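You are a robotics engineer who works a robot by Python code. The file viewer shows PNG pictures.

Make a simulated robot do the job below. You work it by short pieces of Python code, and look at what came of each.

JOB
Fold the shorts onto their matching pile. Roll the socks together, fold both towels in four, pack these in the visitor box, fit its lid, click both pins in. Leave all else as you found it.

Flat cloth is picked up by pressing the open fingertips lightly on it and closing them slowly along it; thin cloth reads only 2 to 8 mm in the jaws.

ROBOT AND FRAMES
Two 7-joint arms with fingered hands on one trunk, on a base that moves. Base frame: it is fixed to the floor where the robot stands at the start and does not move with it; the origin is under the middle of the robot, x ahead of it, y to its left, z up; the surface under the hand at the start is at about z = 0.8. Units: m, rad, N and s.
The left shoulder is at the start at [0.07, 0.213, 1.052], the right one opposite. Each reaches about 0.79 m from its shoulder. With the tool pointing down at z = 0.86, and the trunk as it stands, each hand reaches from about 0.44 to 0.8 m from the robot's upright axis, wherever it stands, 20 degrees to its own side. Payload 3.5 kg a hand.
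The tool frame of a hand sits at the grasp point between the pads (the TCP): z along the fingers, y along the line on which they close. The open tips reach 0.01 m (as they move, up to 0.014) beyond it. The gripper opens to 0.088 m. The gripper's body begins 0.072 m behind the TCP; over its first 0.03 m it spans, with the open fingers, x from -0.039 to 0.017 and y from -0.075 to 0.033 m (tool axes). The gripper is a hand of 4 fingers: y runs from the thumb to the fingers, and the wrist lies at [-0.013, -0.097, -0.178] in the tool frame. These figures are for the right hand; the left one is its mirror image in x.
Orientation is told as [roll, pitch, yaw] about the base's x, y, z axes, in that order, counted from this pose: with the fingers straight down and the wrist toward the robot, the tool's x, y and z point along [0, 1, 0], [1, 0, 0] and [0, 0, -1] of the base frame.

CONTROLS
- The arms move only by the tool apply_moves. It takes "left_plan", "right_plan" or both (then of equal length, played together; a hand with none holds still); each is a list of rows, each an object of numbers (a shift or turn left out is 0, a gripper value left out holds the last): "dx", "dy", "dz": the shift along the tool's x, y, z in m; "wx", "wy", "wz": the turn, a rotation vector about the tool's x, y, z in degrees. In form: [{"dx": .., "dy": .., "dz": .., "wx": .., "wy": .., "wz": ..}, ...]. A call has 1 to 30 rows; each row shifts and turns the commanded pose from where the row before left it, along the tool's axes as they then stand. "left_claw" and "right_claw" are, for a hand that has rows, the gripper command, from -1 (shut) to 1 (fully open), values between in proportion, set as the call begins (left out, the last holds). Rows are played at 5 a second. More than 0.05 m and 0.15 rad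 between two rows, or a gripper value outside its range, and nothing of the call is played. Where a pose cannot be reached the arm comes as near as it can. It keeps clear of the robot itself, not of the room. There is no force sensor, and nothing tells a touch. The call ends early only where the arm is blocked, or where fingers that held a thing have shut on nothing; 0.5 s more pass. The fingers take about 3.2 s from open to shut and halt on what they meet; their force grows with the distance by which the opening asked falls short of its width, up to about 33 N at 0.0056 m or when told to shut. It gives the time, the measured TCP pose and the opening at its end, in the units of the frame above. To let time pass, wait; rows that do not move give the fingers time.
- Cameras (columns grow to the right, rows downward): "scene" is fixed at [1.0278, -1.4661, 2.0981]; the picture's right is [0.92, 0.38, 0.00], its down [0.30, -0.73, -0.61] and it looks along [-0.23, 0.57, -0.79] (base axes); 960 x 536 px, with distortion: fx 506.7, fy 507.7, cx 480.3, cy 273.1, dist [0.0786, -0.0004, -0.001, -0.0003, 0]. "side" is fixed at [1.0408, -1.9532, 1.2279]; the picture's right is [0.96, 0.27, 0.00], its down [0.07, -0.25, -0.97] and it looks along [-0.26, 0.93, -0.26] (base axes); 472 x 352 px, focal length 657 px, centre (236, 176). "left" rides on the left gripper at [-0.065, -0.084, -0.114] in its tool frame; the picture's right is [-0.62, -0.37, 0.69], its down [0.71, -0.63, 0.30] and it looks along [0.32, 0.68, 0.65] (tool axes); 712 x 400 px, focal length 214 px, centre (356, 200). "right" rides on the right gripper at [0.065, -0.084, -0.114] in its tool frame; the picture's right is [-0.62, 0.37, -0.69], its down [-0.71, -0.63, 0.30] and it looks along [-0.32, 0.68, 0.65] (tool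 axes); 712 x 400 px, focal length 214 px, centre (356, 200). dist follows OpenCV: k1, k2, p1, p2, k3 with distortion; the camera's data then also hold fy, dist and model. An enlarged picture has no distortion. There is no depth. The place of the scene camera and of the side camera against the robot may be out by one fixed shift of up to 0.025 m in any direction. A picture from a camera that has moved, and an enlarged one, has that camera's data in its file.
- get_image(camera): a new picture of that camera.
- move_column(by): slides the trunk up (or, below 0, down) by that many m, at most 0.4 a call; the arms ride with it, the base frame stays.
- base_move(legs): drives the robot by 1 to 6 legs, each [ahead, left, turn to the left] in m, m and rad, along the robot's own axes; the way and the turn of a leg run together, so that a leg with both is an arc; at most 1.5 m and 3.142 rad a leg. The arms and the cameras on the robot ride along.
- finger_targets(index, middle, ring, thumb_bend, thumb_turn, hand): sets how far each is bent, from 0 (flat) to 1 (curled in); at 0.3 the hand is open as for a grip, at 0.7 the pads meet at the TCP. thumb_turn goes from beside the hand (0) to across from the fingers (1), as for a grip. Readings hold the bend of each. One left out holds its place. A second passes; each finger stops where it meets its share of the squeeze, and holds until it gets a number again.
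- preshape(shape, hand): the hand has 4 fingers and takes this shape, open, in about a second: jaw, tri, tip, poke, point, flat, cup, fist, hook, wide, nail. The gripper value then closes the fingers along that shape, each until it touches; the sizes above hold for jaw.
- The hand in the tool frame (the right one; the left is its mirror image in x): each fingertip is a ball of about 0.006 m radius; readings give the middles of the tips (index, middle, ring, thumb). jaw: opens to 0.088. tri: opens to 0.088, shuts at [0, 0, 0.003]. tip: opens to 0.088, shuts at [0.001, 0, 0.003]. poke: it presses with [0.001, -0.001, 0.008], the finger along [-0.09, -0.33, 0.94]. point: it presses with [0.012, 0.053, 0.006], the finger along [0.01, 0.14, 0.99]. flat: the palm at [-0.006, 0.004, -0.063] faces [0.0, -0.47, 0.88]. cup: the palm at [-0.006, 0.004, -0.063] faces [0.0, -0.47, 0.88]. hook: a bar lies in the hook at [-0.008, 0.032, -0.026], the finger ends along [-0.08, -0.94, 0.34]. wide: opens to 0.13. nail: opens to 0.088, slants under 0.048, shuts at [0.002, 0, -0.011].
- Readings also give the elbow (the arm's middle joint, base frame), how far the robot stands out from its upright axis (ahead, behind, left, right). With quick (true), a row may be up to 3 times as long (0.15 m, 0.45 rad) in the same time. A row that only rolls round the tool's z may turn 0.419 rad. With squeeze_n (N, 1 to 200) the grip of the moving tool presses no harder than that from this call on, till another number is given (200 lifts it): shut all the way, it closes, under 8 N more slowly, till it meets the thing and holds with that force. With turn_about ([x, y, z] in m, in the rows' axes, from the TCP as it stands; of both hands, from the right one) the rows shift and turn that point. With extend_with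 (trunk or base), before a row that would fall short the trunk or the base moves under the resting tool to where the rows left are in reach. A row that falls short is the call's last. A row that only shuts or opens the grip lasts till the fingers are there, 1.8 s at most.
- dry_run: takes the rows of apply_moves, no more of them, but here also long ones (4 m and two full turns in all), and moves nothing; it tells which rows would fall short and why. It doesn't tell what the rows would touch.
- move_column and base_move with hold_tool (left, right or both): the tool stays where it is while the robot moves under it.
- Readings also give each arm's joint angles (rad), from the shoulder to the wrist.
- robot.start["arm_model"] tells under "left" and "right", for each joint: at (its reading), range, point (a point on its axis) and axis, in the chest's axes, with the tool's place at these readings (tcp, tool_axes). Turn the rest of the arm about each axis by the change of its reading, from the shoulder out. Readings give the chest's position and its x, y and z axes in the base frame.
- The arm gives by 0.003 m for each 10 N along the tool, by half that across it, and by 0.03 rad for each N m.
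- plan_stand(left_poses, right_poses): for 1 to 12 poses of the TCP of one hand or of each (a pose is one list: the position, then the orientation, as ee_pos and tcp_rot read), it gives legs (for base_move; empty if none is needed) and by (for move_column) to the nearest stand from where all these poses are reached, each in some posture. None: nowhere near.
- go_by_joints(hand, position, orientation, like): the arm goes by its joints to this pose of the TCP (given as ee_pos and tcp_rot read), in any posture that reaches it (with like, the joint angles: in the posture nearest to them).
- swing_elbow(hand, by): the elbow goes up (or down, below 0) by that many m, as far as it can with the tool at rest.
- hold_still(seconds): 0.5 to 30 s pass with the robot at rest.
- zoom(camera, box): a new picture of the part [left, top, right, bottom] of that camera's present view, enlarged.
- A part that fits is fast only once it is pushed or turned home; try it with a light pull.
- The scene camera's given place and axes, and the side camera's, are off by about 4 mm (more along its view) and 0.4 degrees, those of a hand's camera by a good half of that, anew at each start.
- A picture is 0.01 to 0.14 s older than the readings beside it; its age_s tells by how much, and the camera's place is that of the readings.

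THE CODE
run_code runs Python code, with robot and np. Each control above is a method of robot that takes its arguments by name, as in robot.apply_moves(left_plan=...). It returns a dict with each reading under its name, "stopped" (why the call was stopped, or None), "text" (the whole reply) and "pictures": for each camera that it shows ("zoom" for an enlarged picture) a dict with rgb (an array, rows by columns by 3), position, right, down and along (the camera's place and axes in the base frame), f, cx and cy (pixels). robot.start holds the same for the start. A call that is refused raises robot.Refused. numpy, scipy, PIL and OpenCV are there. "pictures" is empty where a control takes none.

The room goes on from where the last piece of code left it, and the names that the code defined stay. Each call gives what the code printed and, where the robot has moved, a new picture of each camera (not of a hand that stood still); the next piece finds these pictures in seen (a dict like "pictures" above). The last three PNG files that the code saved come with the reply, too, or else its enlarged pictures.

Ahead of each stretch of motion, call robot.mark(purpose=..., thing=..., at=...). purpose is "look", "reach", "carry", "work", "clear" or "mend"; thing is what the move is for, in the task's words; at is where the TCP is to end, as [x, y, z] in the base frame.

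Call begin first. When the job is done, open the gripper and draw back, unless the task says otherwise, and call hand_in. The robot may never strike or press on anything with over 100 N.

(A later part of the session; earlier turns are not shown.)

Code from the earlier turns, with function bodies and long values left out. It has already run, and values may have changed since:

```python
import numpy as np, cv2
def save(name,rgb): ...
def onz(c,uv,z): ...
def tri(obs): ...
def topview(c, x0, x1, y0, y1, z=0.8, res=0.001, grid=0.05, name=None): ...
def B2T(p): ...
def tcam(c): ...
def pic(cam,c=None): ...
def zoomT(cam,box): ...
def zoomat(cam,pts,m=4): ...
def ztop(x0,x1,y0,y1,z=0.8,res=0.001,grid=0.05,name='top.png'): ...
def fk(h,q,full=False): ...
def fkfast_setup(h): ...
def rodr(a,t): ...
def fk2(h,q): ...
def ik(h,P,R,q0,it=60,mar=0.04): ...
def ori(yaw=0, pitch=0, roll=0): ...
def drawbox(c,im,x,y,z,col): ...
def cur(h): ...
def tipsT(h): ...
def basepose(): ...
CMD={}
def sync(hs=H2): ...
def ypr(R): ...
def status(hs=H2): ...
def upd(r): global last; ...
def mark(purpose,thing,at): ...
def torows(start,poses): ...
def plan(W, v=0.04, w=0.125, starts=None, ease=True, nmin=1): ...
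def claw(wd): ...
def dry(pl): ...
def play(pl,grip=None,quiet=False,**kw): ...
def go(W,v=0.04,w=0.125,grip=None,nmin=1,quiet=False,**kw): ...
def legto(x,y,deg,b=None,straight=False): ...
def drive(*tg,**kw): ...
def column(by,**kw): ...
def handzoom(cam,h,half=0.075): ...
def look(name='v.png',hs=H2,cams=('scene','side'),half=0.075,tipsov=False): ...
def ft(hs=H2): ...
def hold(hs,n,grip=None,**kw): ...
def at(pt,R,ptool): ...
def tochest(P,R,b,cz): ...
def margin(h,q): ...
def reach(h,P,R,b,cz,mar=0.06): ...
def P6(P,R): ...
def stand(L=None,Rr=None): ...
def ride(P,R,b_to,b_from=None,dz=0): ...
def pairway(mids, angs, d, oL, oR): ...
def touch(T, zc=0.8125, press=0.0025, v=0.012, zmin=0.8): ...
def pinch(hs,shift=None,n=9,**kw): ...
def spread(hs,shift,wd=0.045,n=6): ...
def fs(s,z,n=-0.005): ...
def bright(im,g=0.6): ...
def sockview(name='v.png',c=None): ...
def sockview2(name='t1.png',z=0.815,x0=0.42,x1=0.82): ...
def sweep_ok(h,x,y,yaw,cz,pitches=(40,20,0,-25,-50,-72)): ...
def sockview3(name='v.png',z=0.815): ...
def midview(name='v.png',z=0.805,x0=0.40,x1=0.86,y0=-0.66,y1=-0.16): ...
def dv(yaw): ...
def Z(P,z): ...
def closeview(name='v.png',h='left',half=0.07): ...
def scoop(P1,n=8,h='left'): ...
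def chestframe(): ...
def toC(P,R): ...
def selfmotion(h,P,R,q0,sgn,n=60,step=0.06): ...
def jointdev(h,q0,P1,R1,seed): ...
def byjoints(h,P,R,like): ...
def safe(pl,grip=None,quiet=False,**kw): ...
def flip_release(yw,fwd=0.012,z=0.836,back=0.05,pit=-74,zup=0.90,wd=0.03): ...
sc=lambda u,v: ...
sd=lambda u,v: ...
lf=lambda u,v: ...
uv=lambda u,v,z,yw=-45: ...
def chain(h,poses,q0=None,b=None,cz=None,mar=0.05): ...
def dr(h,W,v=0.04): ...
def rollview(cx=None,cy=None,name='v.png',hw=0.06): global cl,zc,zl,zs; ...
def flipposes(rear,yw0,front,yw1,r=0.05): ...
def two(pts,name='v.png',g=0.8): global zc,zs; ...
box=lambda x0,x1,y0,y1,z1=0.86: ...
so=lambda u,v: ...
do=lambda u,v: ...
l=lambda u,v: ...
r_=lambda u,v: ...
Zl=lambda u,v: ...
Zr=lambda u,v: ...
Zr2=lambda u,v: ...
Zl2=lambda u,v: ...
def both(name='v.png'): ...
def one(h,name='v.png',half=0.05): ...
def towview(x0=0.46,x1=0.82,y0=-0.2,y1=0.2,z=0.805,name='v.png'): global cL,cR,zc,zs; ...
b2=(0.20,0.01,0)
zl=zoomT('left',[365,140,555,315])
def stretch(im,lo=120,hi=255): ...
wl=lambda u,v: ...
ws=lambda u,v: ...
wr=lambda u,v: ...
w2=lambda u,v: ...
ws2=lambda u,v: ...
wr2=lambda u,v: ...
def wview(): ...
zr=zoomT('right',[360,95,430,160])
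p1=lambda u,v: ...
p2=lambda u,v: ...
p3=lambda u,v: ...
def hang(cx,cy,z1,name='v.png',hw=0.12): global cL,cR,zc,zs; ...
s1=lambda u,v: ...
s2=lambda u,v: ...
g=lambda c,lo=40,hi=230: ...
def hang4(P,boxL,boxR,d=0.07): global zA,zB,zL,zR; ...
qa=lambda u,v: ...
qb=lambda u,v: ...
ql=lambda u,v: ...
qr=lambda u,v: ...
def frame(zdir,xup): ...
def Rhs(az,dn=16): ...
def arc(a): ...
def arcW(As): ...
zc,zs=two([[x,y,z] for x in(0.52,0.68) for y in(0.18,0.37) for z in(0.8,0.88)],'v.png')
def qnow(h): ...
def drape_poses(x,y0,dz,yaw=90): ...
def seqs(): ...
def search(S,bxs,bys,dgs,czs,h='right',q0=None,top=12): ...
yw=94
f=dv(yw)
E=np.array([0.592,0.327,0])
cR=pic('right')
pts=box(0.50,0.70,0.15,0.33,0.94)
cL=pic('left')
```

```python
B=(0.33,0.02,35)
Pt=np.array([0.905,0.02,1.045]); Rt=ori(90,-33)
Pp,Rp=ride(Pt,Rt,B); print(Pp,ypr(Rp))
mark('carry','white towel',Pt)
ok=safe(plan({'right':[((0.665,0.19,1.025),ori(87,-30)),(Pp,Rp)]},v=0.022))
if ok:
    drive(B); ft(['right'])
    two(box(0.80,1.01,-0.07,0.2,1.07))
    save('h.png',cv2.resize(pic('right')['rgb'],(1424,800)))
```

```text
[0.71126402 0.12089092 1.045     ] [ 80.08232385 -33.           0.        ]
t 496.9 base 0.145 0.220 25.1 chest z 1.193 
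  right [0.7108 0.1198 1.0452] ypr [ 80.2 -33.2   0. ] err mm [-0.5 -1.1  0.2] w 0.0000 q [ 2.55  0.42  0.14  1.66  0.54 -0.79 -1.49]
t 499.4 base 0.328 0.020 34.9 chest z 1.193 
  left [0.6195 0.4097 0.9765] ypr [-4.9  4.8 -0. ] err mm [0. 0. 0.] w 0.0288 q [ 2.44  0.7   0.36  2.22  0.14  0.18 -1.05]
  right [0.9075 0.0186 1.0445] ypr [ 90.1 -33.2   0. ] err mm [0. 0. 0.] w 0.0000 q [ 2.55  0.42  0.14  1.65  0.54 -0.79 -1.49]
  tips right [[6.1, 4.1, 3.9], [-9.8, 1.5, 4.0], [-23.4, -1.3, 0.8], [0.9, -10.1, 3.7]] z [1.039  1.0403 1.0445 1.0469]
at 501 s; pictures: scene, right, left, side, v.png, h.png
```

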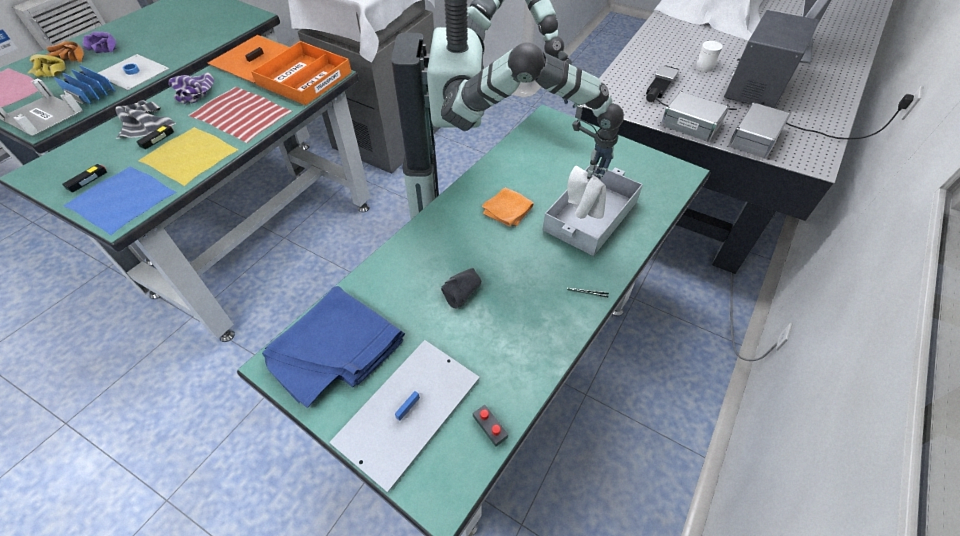

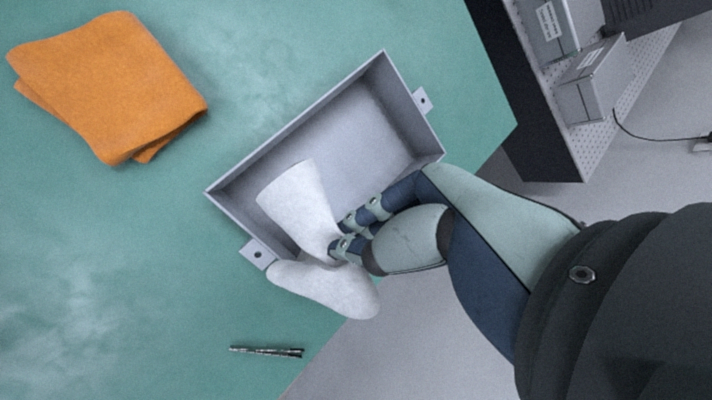

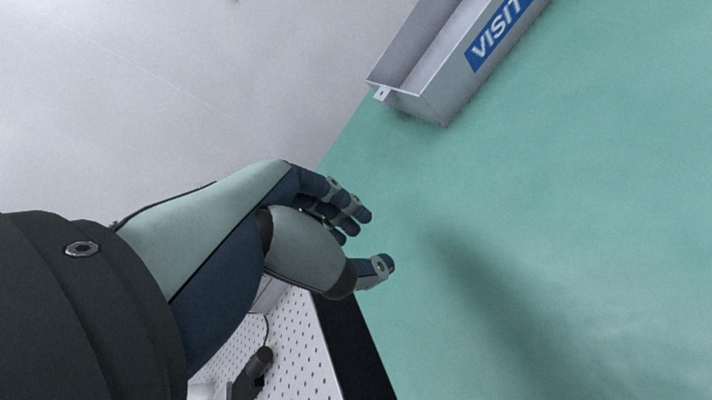

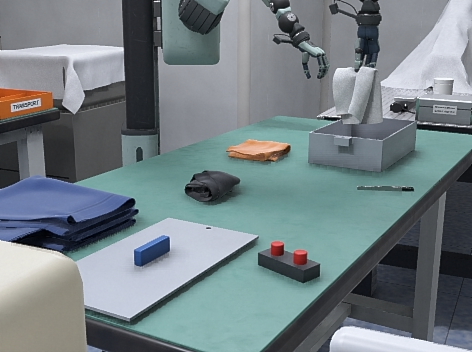

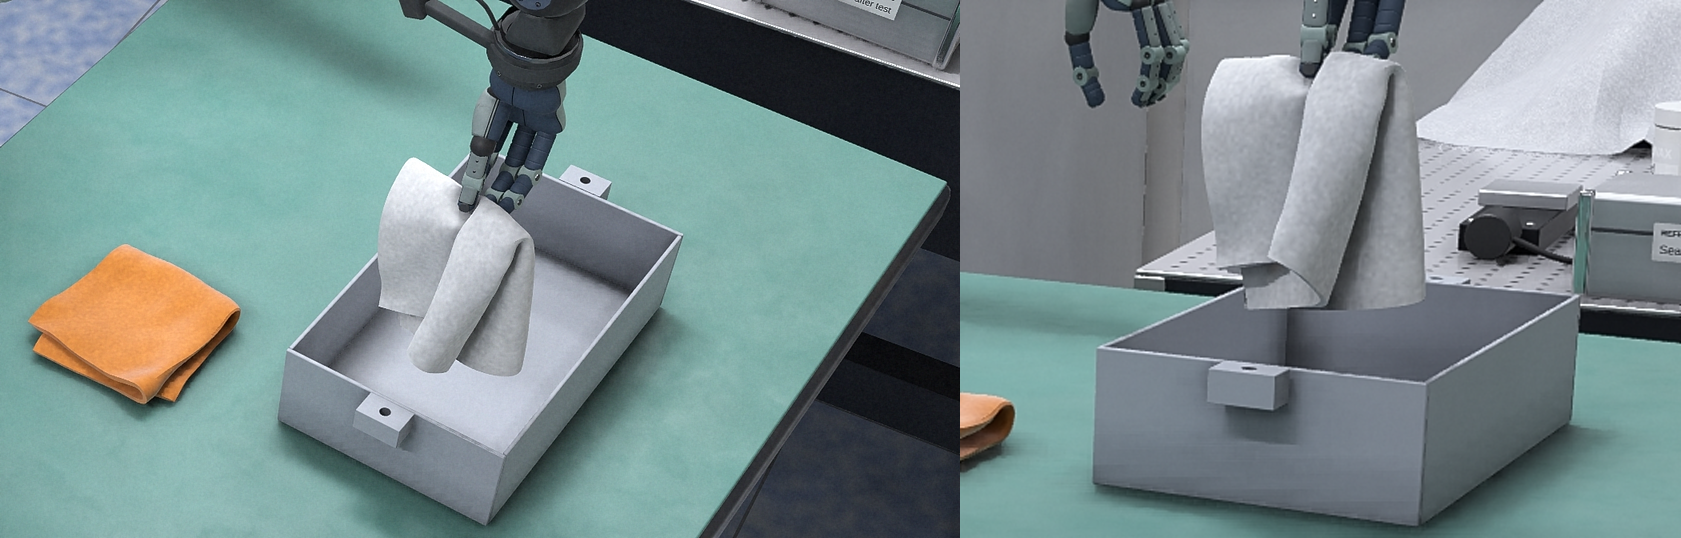

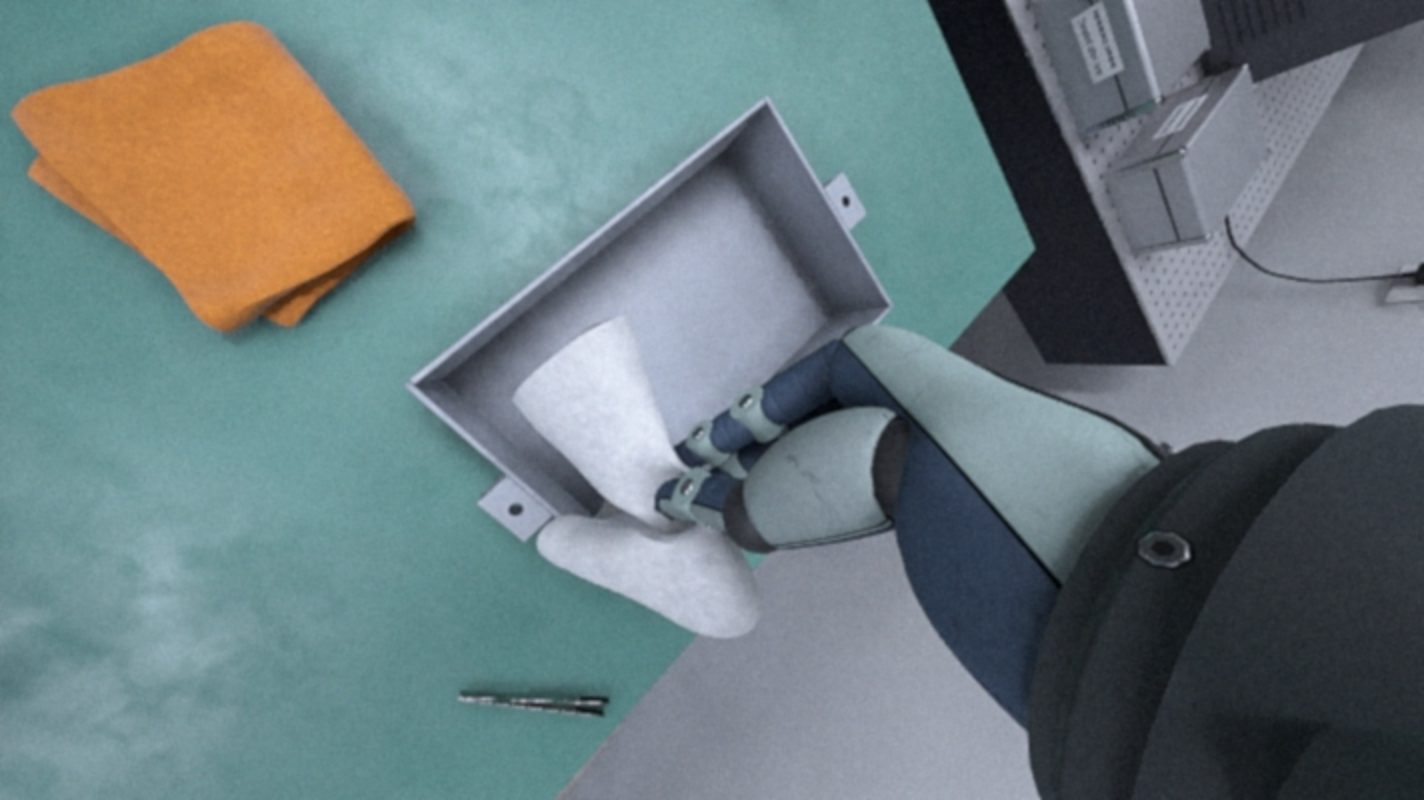

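```python
for a,b in [((408,362),(1270,258)),((522,372),(1424,298)),((380,305),(1217,266)),((415,157),(1222,58)),((530,238),(1400,63)),((445,372),(1325,305))]:
    print(tri([(zc,s1(*a)),(zs,s2(*b))]))
cR=pic('right'); cR_box=cR
for uv in [(407,385),(767,97),(891,305),(516,509.5),(845.5,202)]:
    print(uv,onz(cR,(uv[0]/2,uv[1]/2),0.884).round(4))
for uv in [(288,350),(503,456),(683,235),(385,411.5),(585,180.5)]:
    print('scene',uv,onz(zc,s1(*uv),0.884).round(4))
for uv in [(258,25),(412,220),(15,110),(225,332)]:
    print('orange',uv,onz(cR,(uv[0]/2,uv[1]/2),0.82).round(4))
```

```text
Traceback (most recent call last):
  File "code176", line 2, in <module>
    print(tri([(zc,s1(*a)),(zs,s2(*b))]))
          ~~~^^^^^^^^^^^^^^^^^^^^^^^^^^^
  File "code2", line 24, in tri
    d=ray(c,uv);M=np.eye(3)-np.outer(d,d);A+=M;b+=M@c['position']
  File "code2", line 13, in ray
    uv=np.asarray(uv,float)
ValueError: setting an array element with a sequence. The requested array has an inhomogeneous shape after 1 dimensions. The detected shape was (2,) + inhomogeneous part.
at 501 s; pictures: none, as the robot has not moved
```

```python
for a,b in [((408,362),(1270,258)),((522,372),(1424,298)),((380,305),(1217,266)),((415,157),(1222,58)),((530,238),(1400,63)),((445,372),(1325,305))]:
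    print(tri([s1(*a),s2(*b)]))
cR=pic('right'); cR_box=cR
for uv in [(407,385),(767,97),(891,305),(516,509.5),(845.5,202)]:
    print(uv,onz(cR,(uv[0]/2,uv[1]/2),0.884).round(4))
for uv in [(288,350),(503,456),(683,235),(385,411.5),(585,180.5)]:
    print('scene',uv,onz(*s1(*uv),0.884).round(4))
for uv in [(258,25),(412,220),(15,110),(225,332)]:
    print('orange',uv,onz(cR,(uv[0]/2,uv[1]/2),0.82).round(4))
```

```text
(array([ 0.91954283, -0.06956614,  0.95089837]), [np.float64(0.0007568370360037392), np.float64(0.0007568370360036336)])
(array([ 0.98745393, -0.0000571 ,  0.92383348]), [np.float64(8.921259762517977e-05), np.float64(8.921259762517856e-05)])
(array([ 0.8636506 , -0.00928943,  0.9324797 ]), [np.float64(0.0005353180948267201), np.float64(0.0005353180948265422)])
(array([0.84861067, 0.03175223, 1.04968298]), [np.float64(0.00287894940062935), np.float64(0.0028789494006296974)])
(array([ 0.96757987, -0.00525773,  1.05688196]), [np.float64(0.001193143703896014), np.float64(0.0011931437038964362)])
(array([ 0.93854003, -0.03214974,  0.92014214]), [np.float64(0.0010088978908350031), np.float64(0.001008897890835134)])
(407, 385) [ 0.8054 -0.0538  0.884 ]
(767, 97) [0.808  0.2659 0.884 ]
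(891, 305) [1.005  0.2634 0.884 ]
(516, 509.5) [ 0.9045 -0.0685  0.884 ]
(845.5, 202) [0.9078 0.2782 0.884 ]
scene (288, 350) [ 0.8088 -0.0523  0.884 ]
scene (503, 456) [ 1.0066 -0.0515  0.884 ]
scene (683, 235) [1.0086 0.2682 0.884 ]
scene (385, 411.5) [ 0.9078 -0.065   0.884 ]
scene (585, 180.5) [0.9082 0.2821 0.884 ]
orange (258, 25) [0.5909 0.0337 0.82  ]
orange (412, 220) [0.7186 0.0169 0.82  ]
orange (15, 110) [ 0.5739 -0.0902  0.82  ]
orange (225, 332) [ 0.7091 -0.113   0.82  ]
at 501 s; pictures: none, as the robot has not moved
```

```python
X=0.904
mark('carry','white towel',(X,0.125,0.836))
W=[((X,0.004,0.985),ori(90,-33)),((X,0.004,0.945),ori(90,-34)),((X,0.02,0.927),ori(90,-38)),((X,0.05,0.908),ori(90,-42))]
safe(plan({'right':W},v=[0.02,0.016,0.014,0.014])); ft(['right'])
two(box(0.80,1.01,-0.09,0.2,0.95))
save('h.png',cv2.resize(pic('right')['rgb'],(1424,800)))
```

```text
t 503.7 base 0.328 0.020 34.9 chest z 1.193 
  right [0.9025 0.051  0.9078] ypr [ 89.8 -42.1  -0.1] err mm [-1.5  1.  -0.2] w 0.0000 q [ 2.13  0.27  0.21  1.52  0.49 -0.61 -1.35]
  tips right [[6.1, 4.1, 3.9], [-9.8, 1.5, 4.0], [-23.4, -1.3, 0.8], [0.9, -10.1, 3.7]] z [0.9021 0.9038 0.9081 0.9118]
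at 504 s; pictures: scene, right, side, v.png, h.png
```

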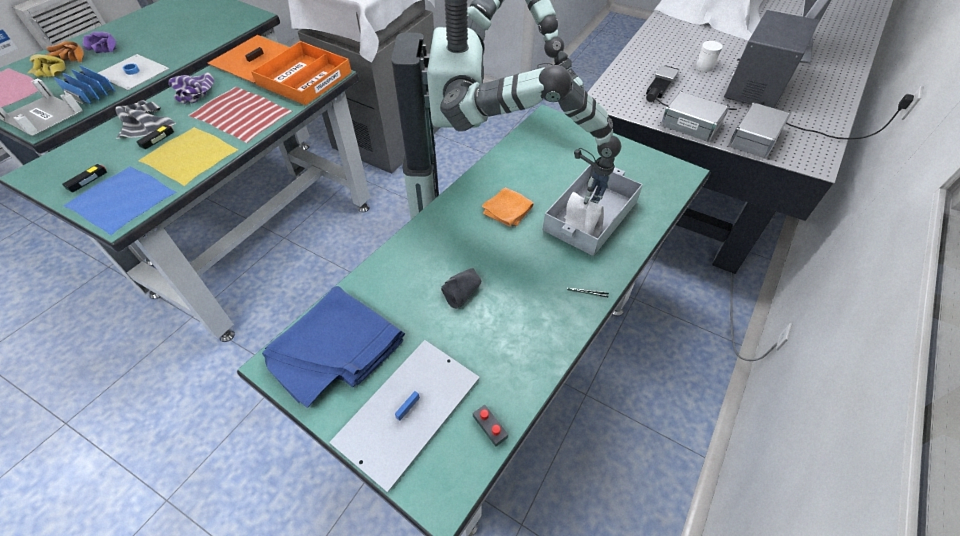

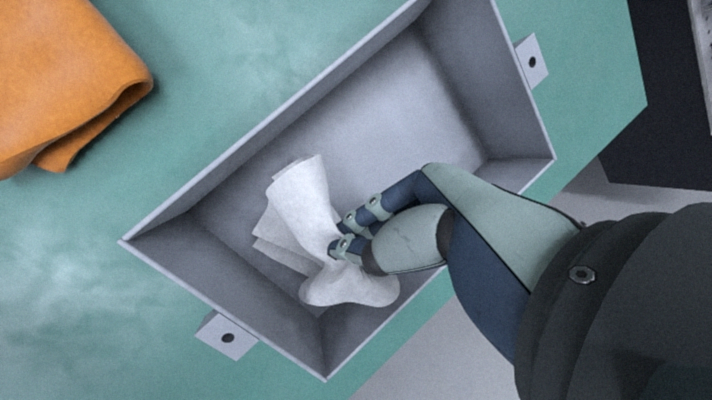

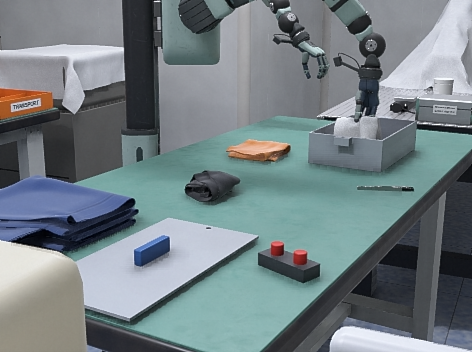

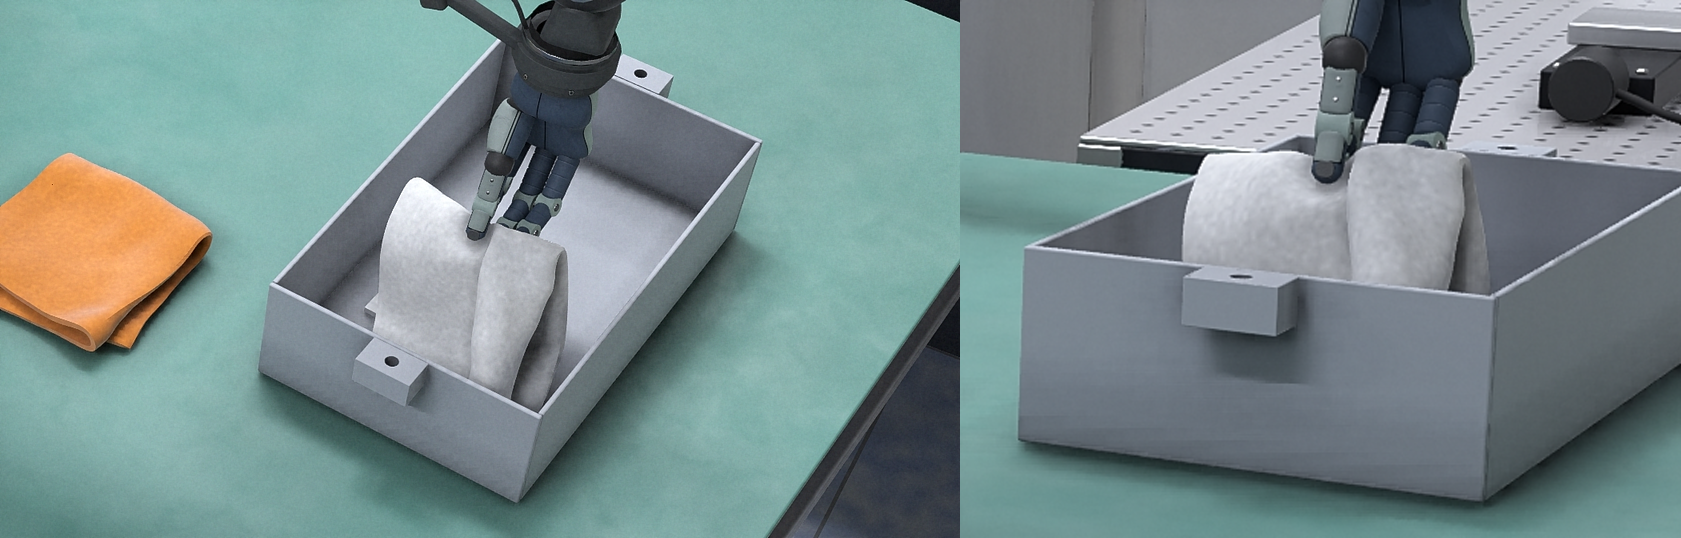

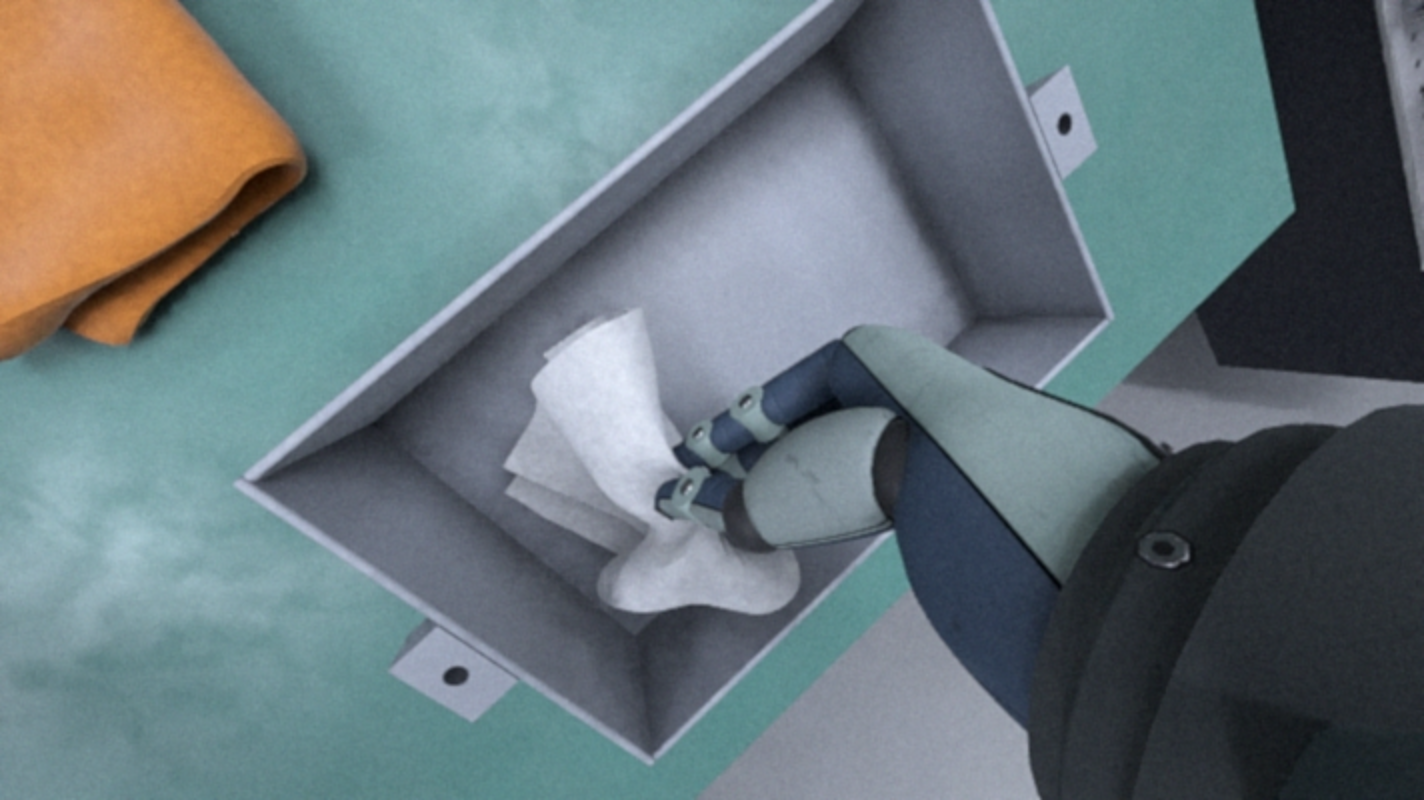

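```python
mark('carry','white towel',(X,0.118,0.832))
W=[((X,0.080,0.882),ori(90,-46)),((X,0.102,0.857),ori(90,-49)),((X,0.118,0.832),ori(90,-51))]
safe(plan({'right':W},v=0.014)); ft(['right'])
two(box(0.80,1.01,-0.09,0.27,0.90))
save('h.png',cv2.resize(pic('right')['rgb'],(1424,800)))
```

```text
t 506.7 base 0.328 0.020 34.9 chest z 1.193 
  right [0.9042 0.1187 0.833 ] ypr [ 90.2 -50.9   0.4] err mm [0.2 0.7 1. ] w 0.0000 q [ 1.74 -0.02  0.17  1.    0.53 -0.83 -1.28]
  tips right [[6.1, 4.1, 3.9], [-9.8, 1.5, 4.0], [-23.4, -1.3, 0.8], [0.9, -10.1, 3.7]] z [0.8274 0.8293 0.8334 0.8385]
at 507 s; pictures: scene, right, side, v.png, h.png
```

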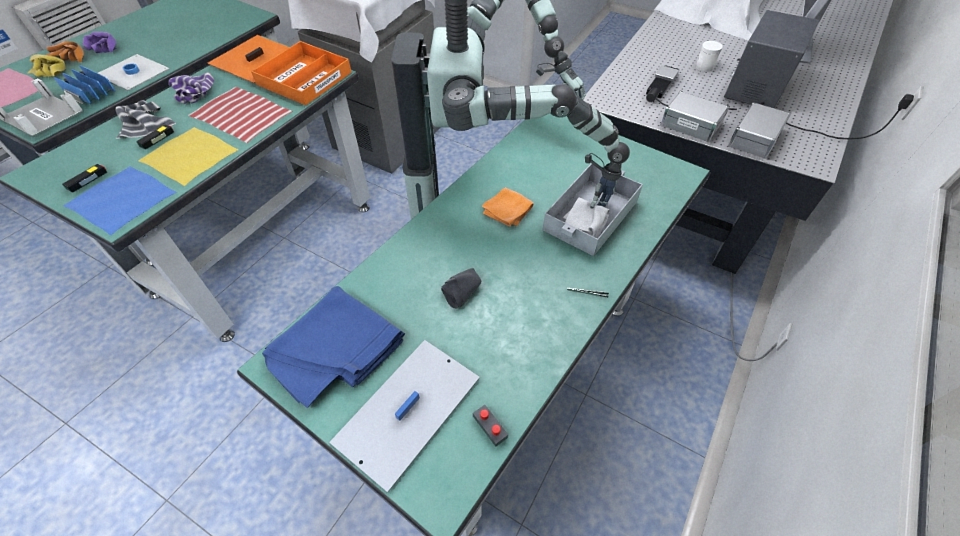

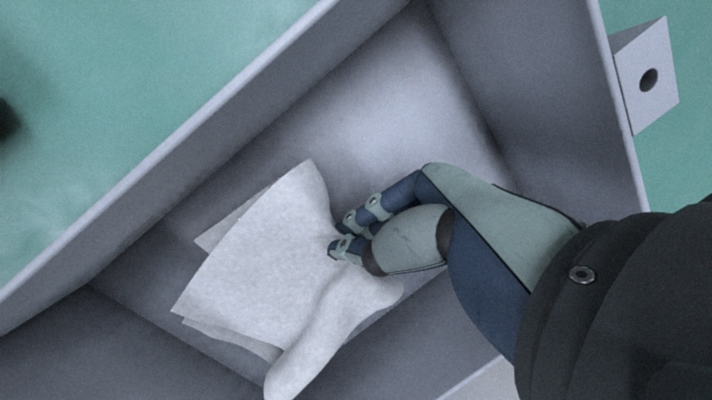

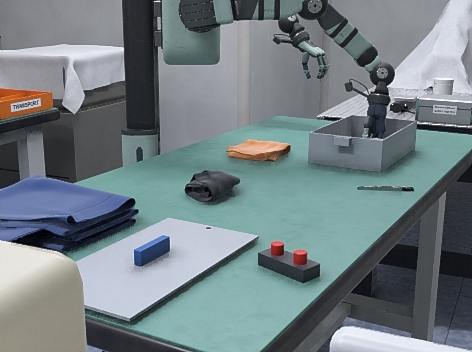

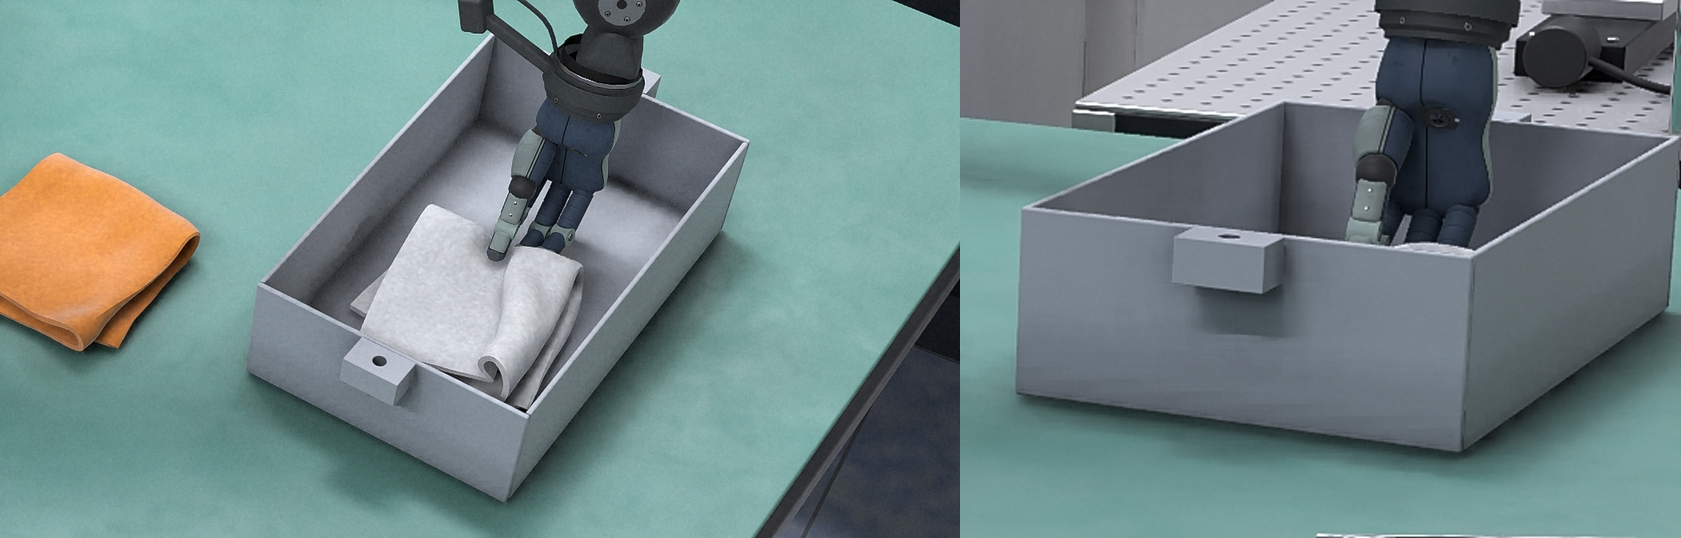

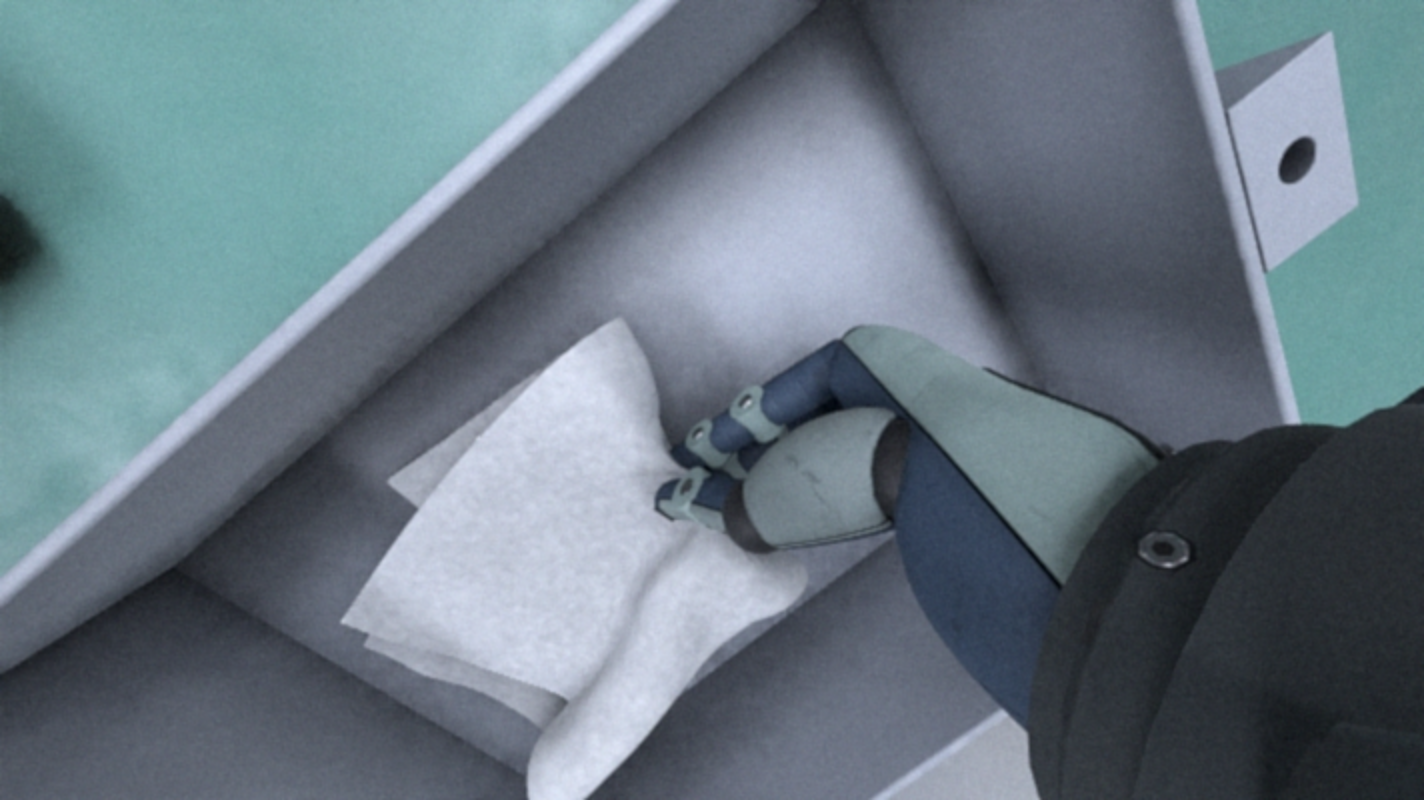

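```python
mark('clear','white towel',(0.89,0.15,0.93))
P0,R=CMD['right']
play({'right':[(P0+np.array([0,0.002*a,0.0015*a]),R) for a in (0.5,1,2,3,4)]},grip={'right':0.03},quiet=True); ft(['right'])
W=[((X,0.148,0.842),ori(90,-46)),((X,0.158,0.865),ori(90,-42)),((0.895,0.15,0.93),ori(90,-42))]
safe(plan({'right':W},v=[0.012,0.015,0.025])); ft(['right'])
towview(0.78,1.04,-0.09,0.29,z=0.825)
save('h.png',cv2.resize(cR['rgb'],(1424,800)))
```

```text
tips right [[5.3, 20.9, 3.1], [-8.5, 21.6, 3.3], [-23.2, 22.6, -0.3], [-0.3, -22.0, 2.3]] z [0.8202 0.8195 0.8209 0.854 ]
t 510.1 base 0.328 0.020 34.9 chest z 1.193 
  right [0.8939 0.1499 0.9314] ypr [ 89.9 -41.9  -0.1] err mm [-1.1 -0.1  1.4] w 0.0312 q [ 2.05  0.07  0.32  1.25  0.56 -0.8  -1.28]
  tips right [[5.3, 20.9, 3.1], [-8.5, 21.6, 3.3], [-23.2, 22.6, -0.3], [-0.3, -22.0, 2.3]] z [0.9151 0.9145 0.9166 0.9444]
at 510 s; pictures: scene, right, side, v.png, h.png
```

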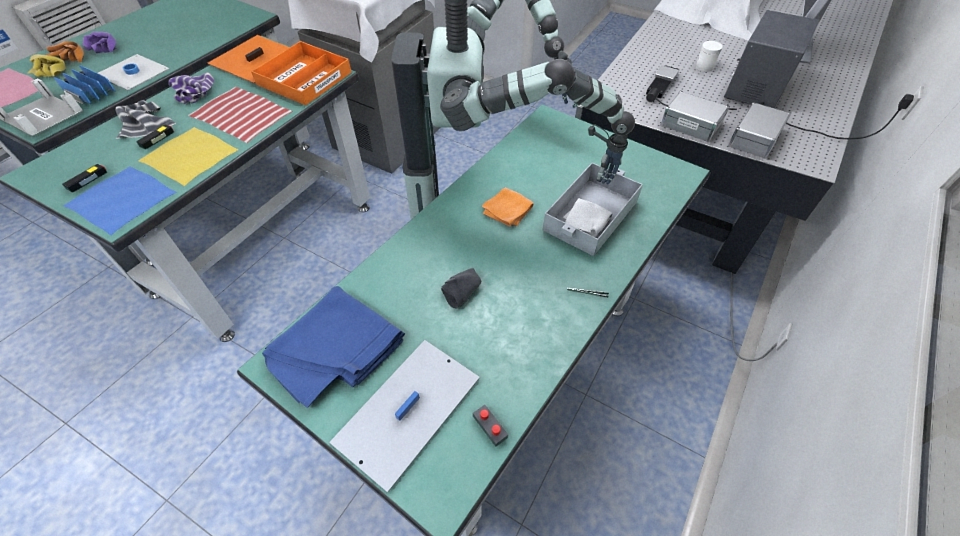

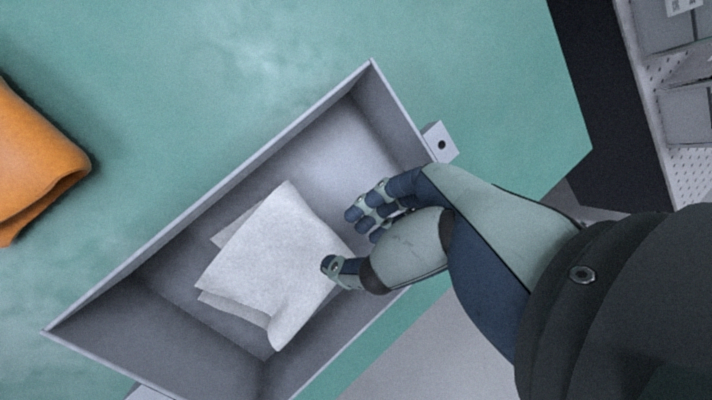

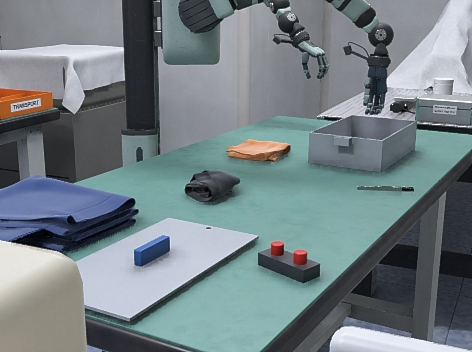

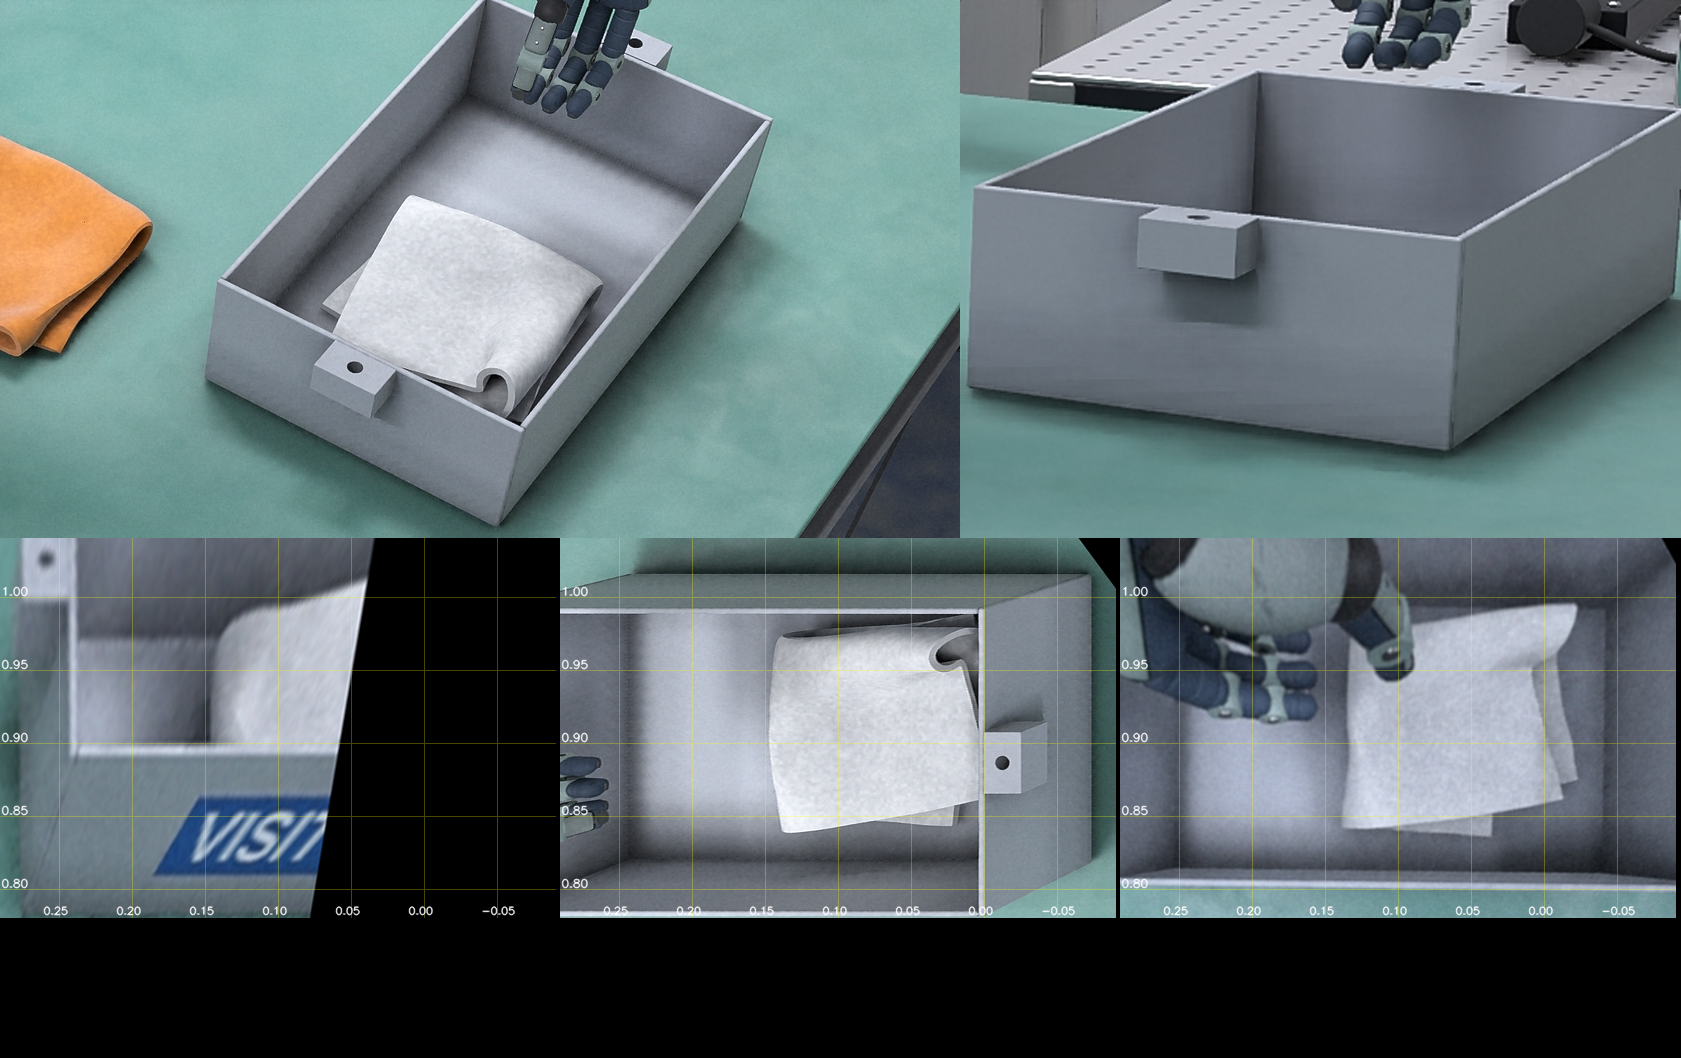

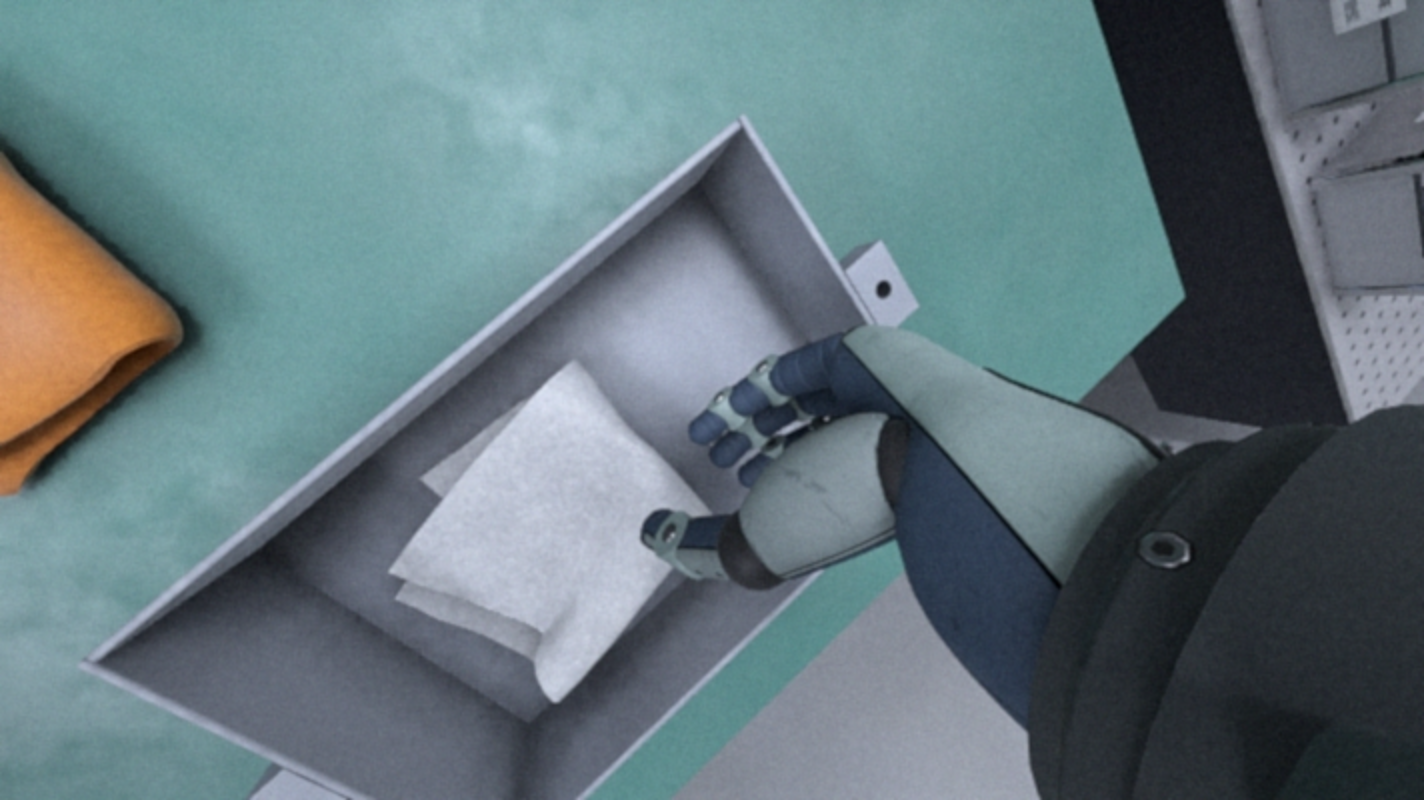

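```python
a=zoomat('scene',box(0.83,0.99,-0.03,0.14,0.84),m=0); b=zoomT('right',[180,170,380,360])
save('a.png',stretch(cv2.resize(a['rgb'],None,fx=1.6,fy=1.6,interpolation=cv2.INTER_CUBIC)) if 'stretch' in globals() else a['rgb'])
b2=zoomT('right',[185,195,300,320])
save('b.png',np.hstack([b['rgb'],b2['rgb']]))
for uv,z in [((421,479),0.81),((389,573),0.825),((395,598),0.82),((572,362),0.825),((555,702),0.835)]:
    print(uv,onz(cR,(uv[0]/2,uv[1]/2),z).round(3))
print(tri([(cR,(421/2,479/2)),s1(323,305)]))
print(tri([(cR,(572/2,362/2)),s1(411,197)]))
```

```text
Traceback (most recent call last):
  File "code181", line 2, in <module>
    save('a.png',stretch(cv2.resize(a['rgb'],None,fx=1.6,fy=1.6,interpolation=cv2.INTER_CUBIC)) if 'stretch' in globals() else a['rgb'])
    ~~~~^^^^^^^^^^^^^^^^^^^^^^^^^^^^^^^^^^^^^^^^^^^^^^^^^^^^^^^^^^^^^^^^^^^^^^^^^^^^^^^^^^^^^^^^^^^^^^^^^^^^^^^^^^^^^^^^^^^^^^^^^^^^^^^^
  File "code1", line 7, in save
    def save(name,rgb): Image.fromarray(rgb).save(name)
                        ~~~~~~~~~~~~~~~^^^^^
TypeError: Cannot handle this data type: (1, 1, 3), <f8
at 510 s; pictures: 883_zoom.png, 884_zoom.png
```

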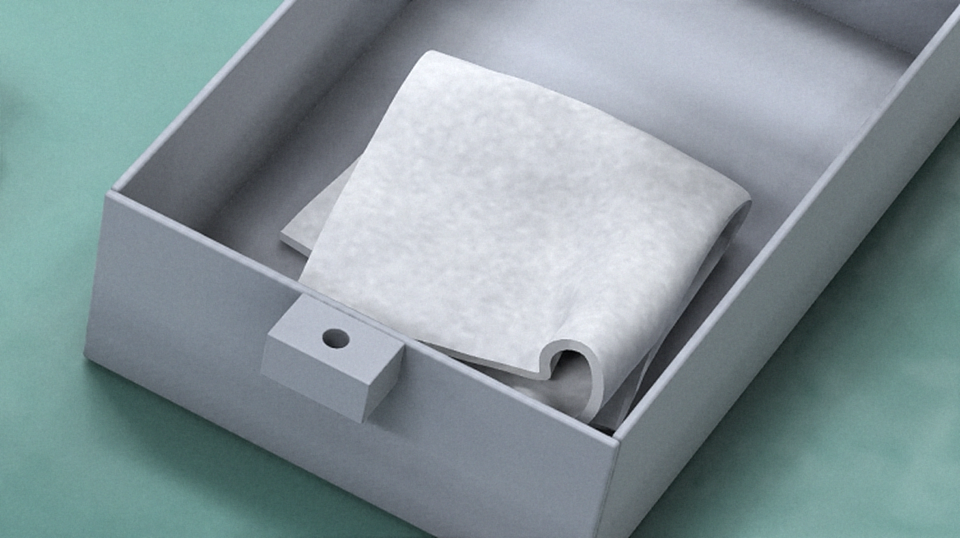

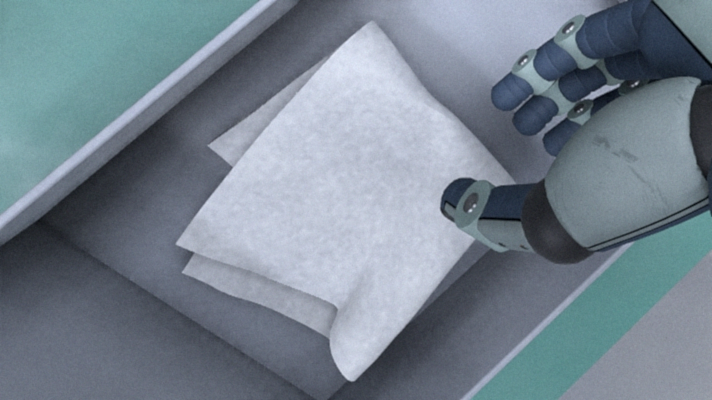

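```python
for uv,z in [((421,479),0.81),((389,573),0.825),((395,598),0.82),((572,362),0.825),((555,702),0.835)]:
    print(uv,onz(cR,(uv[0]/2,uv[1]/2),z).round(3))
print(tri([(b,(208,146)),(a,(281,234))]))
print(tri([(b,(372,21)),(a,(428,52))]))
print(tri([(b,(338,305)),(a,(545,368))]))
print(onz(a,(612,432),0.81))
b2=zoomT('right',[185,195,300,320]); save('b.png',b2['rgb'])
```

```text
(421, 479) [0.837 0.029 0.81 ]
(389, 573) [ 0.862 -0.013  0.825]
(395, 598) [ 0.876 -0.026  0.82 ]
(572, 362) [0.842 0.136 0.825]
(555, 702) [ 0.986 -0.014  0.835]
(array([0.83768473, 0.03124152, 0.81418688]), [np.float64(0.001564218057619156), np.float64(0.0015642180576193674)])
(array([0.84082073, 0.13747529, 0.8251399 ]), [np.float64(0.001828078446838563), np.float64(0.0018280784468383804)])
(array([0.95135598, 0.01408355, 0.82882343]), [np.float64(0.0036954884043113247), np.float64(0.003695488404311091)])
[0.98272469 0.02043287 0.81      ]
at 510 s; pictures: b.png
```

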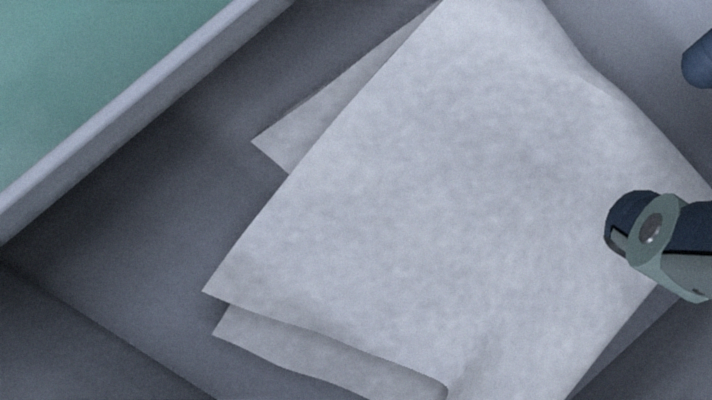

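```python
R=ori(90,-42); X=0.90
mark('mend','white towel',(X,0.075,0.8455))
W=[((X,0.135,0.875),R),((X,0.125,0.848),R),((X,0.11,0.8455),R),((X,0.075,0.8455),R)]
safe(plan({'right':W},v=[0.022,0.014,0.009,0.008]),grip={'right':0.07}); ft(['right']); print(tipsT('right').round(4))
def boxview(z=0.825):
    global zc,cR
    zc=zoomat('scene',box(0.82,1.0,-0.05,0.2,0.87),m=0); cR=pic('right')
    t=topview(cR,0.79,1.03,-0.07,0.28,z=z,res=0.24/538,grid=0.05)[:538]
    a=cv2.resize(zc['rgb'],(960,538)); d=np.zeros((538,t.shape[1],3),np.uint8); d[:t.shape[0]]=t
    save('v.png',np.hstack([a,d])); save('h.png',cv2.resize(cR['rgb'],(1424,800)))
boxview()
```

```text
t 512.8 base 0.328 0.020 34.9 chest z 1.193 
  right [0.899  0.0758 0.8457] ypr [ 90.1 -42.   -0.1] err mm [-1.   0.8  0.2] w 0.0697 q [ 1.94  0.22  0.24  1.38  0.45 -0.56 -1.31]
  tips right [[5.1, 40.7, 3.1], [-9.1, 40.9, 2.6], [-23.0, 40.8, 0.0], [0.3, -42.3, 2.5]] z [0.8162 0.8164 0.8184 0.8721]
[[0.8939 0.1039 0.8162]
 [0.9081 0.1044 0.8164]
 [0.922  0.1061 0.8184]
 [0.8988 0.0427 0.8721]]
at 513 s; pictures: scene, right, side, v.png, h.png
```

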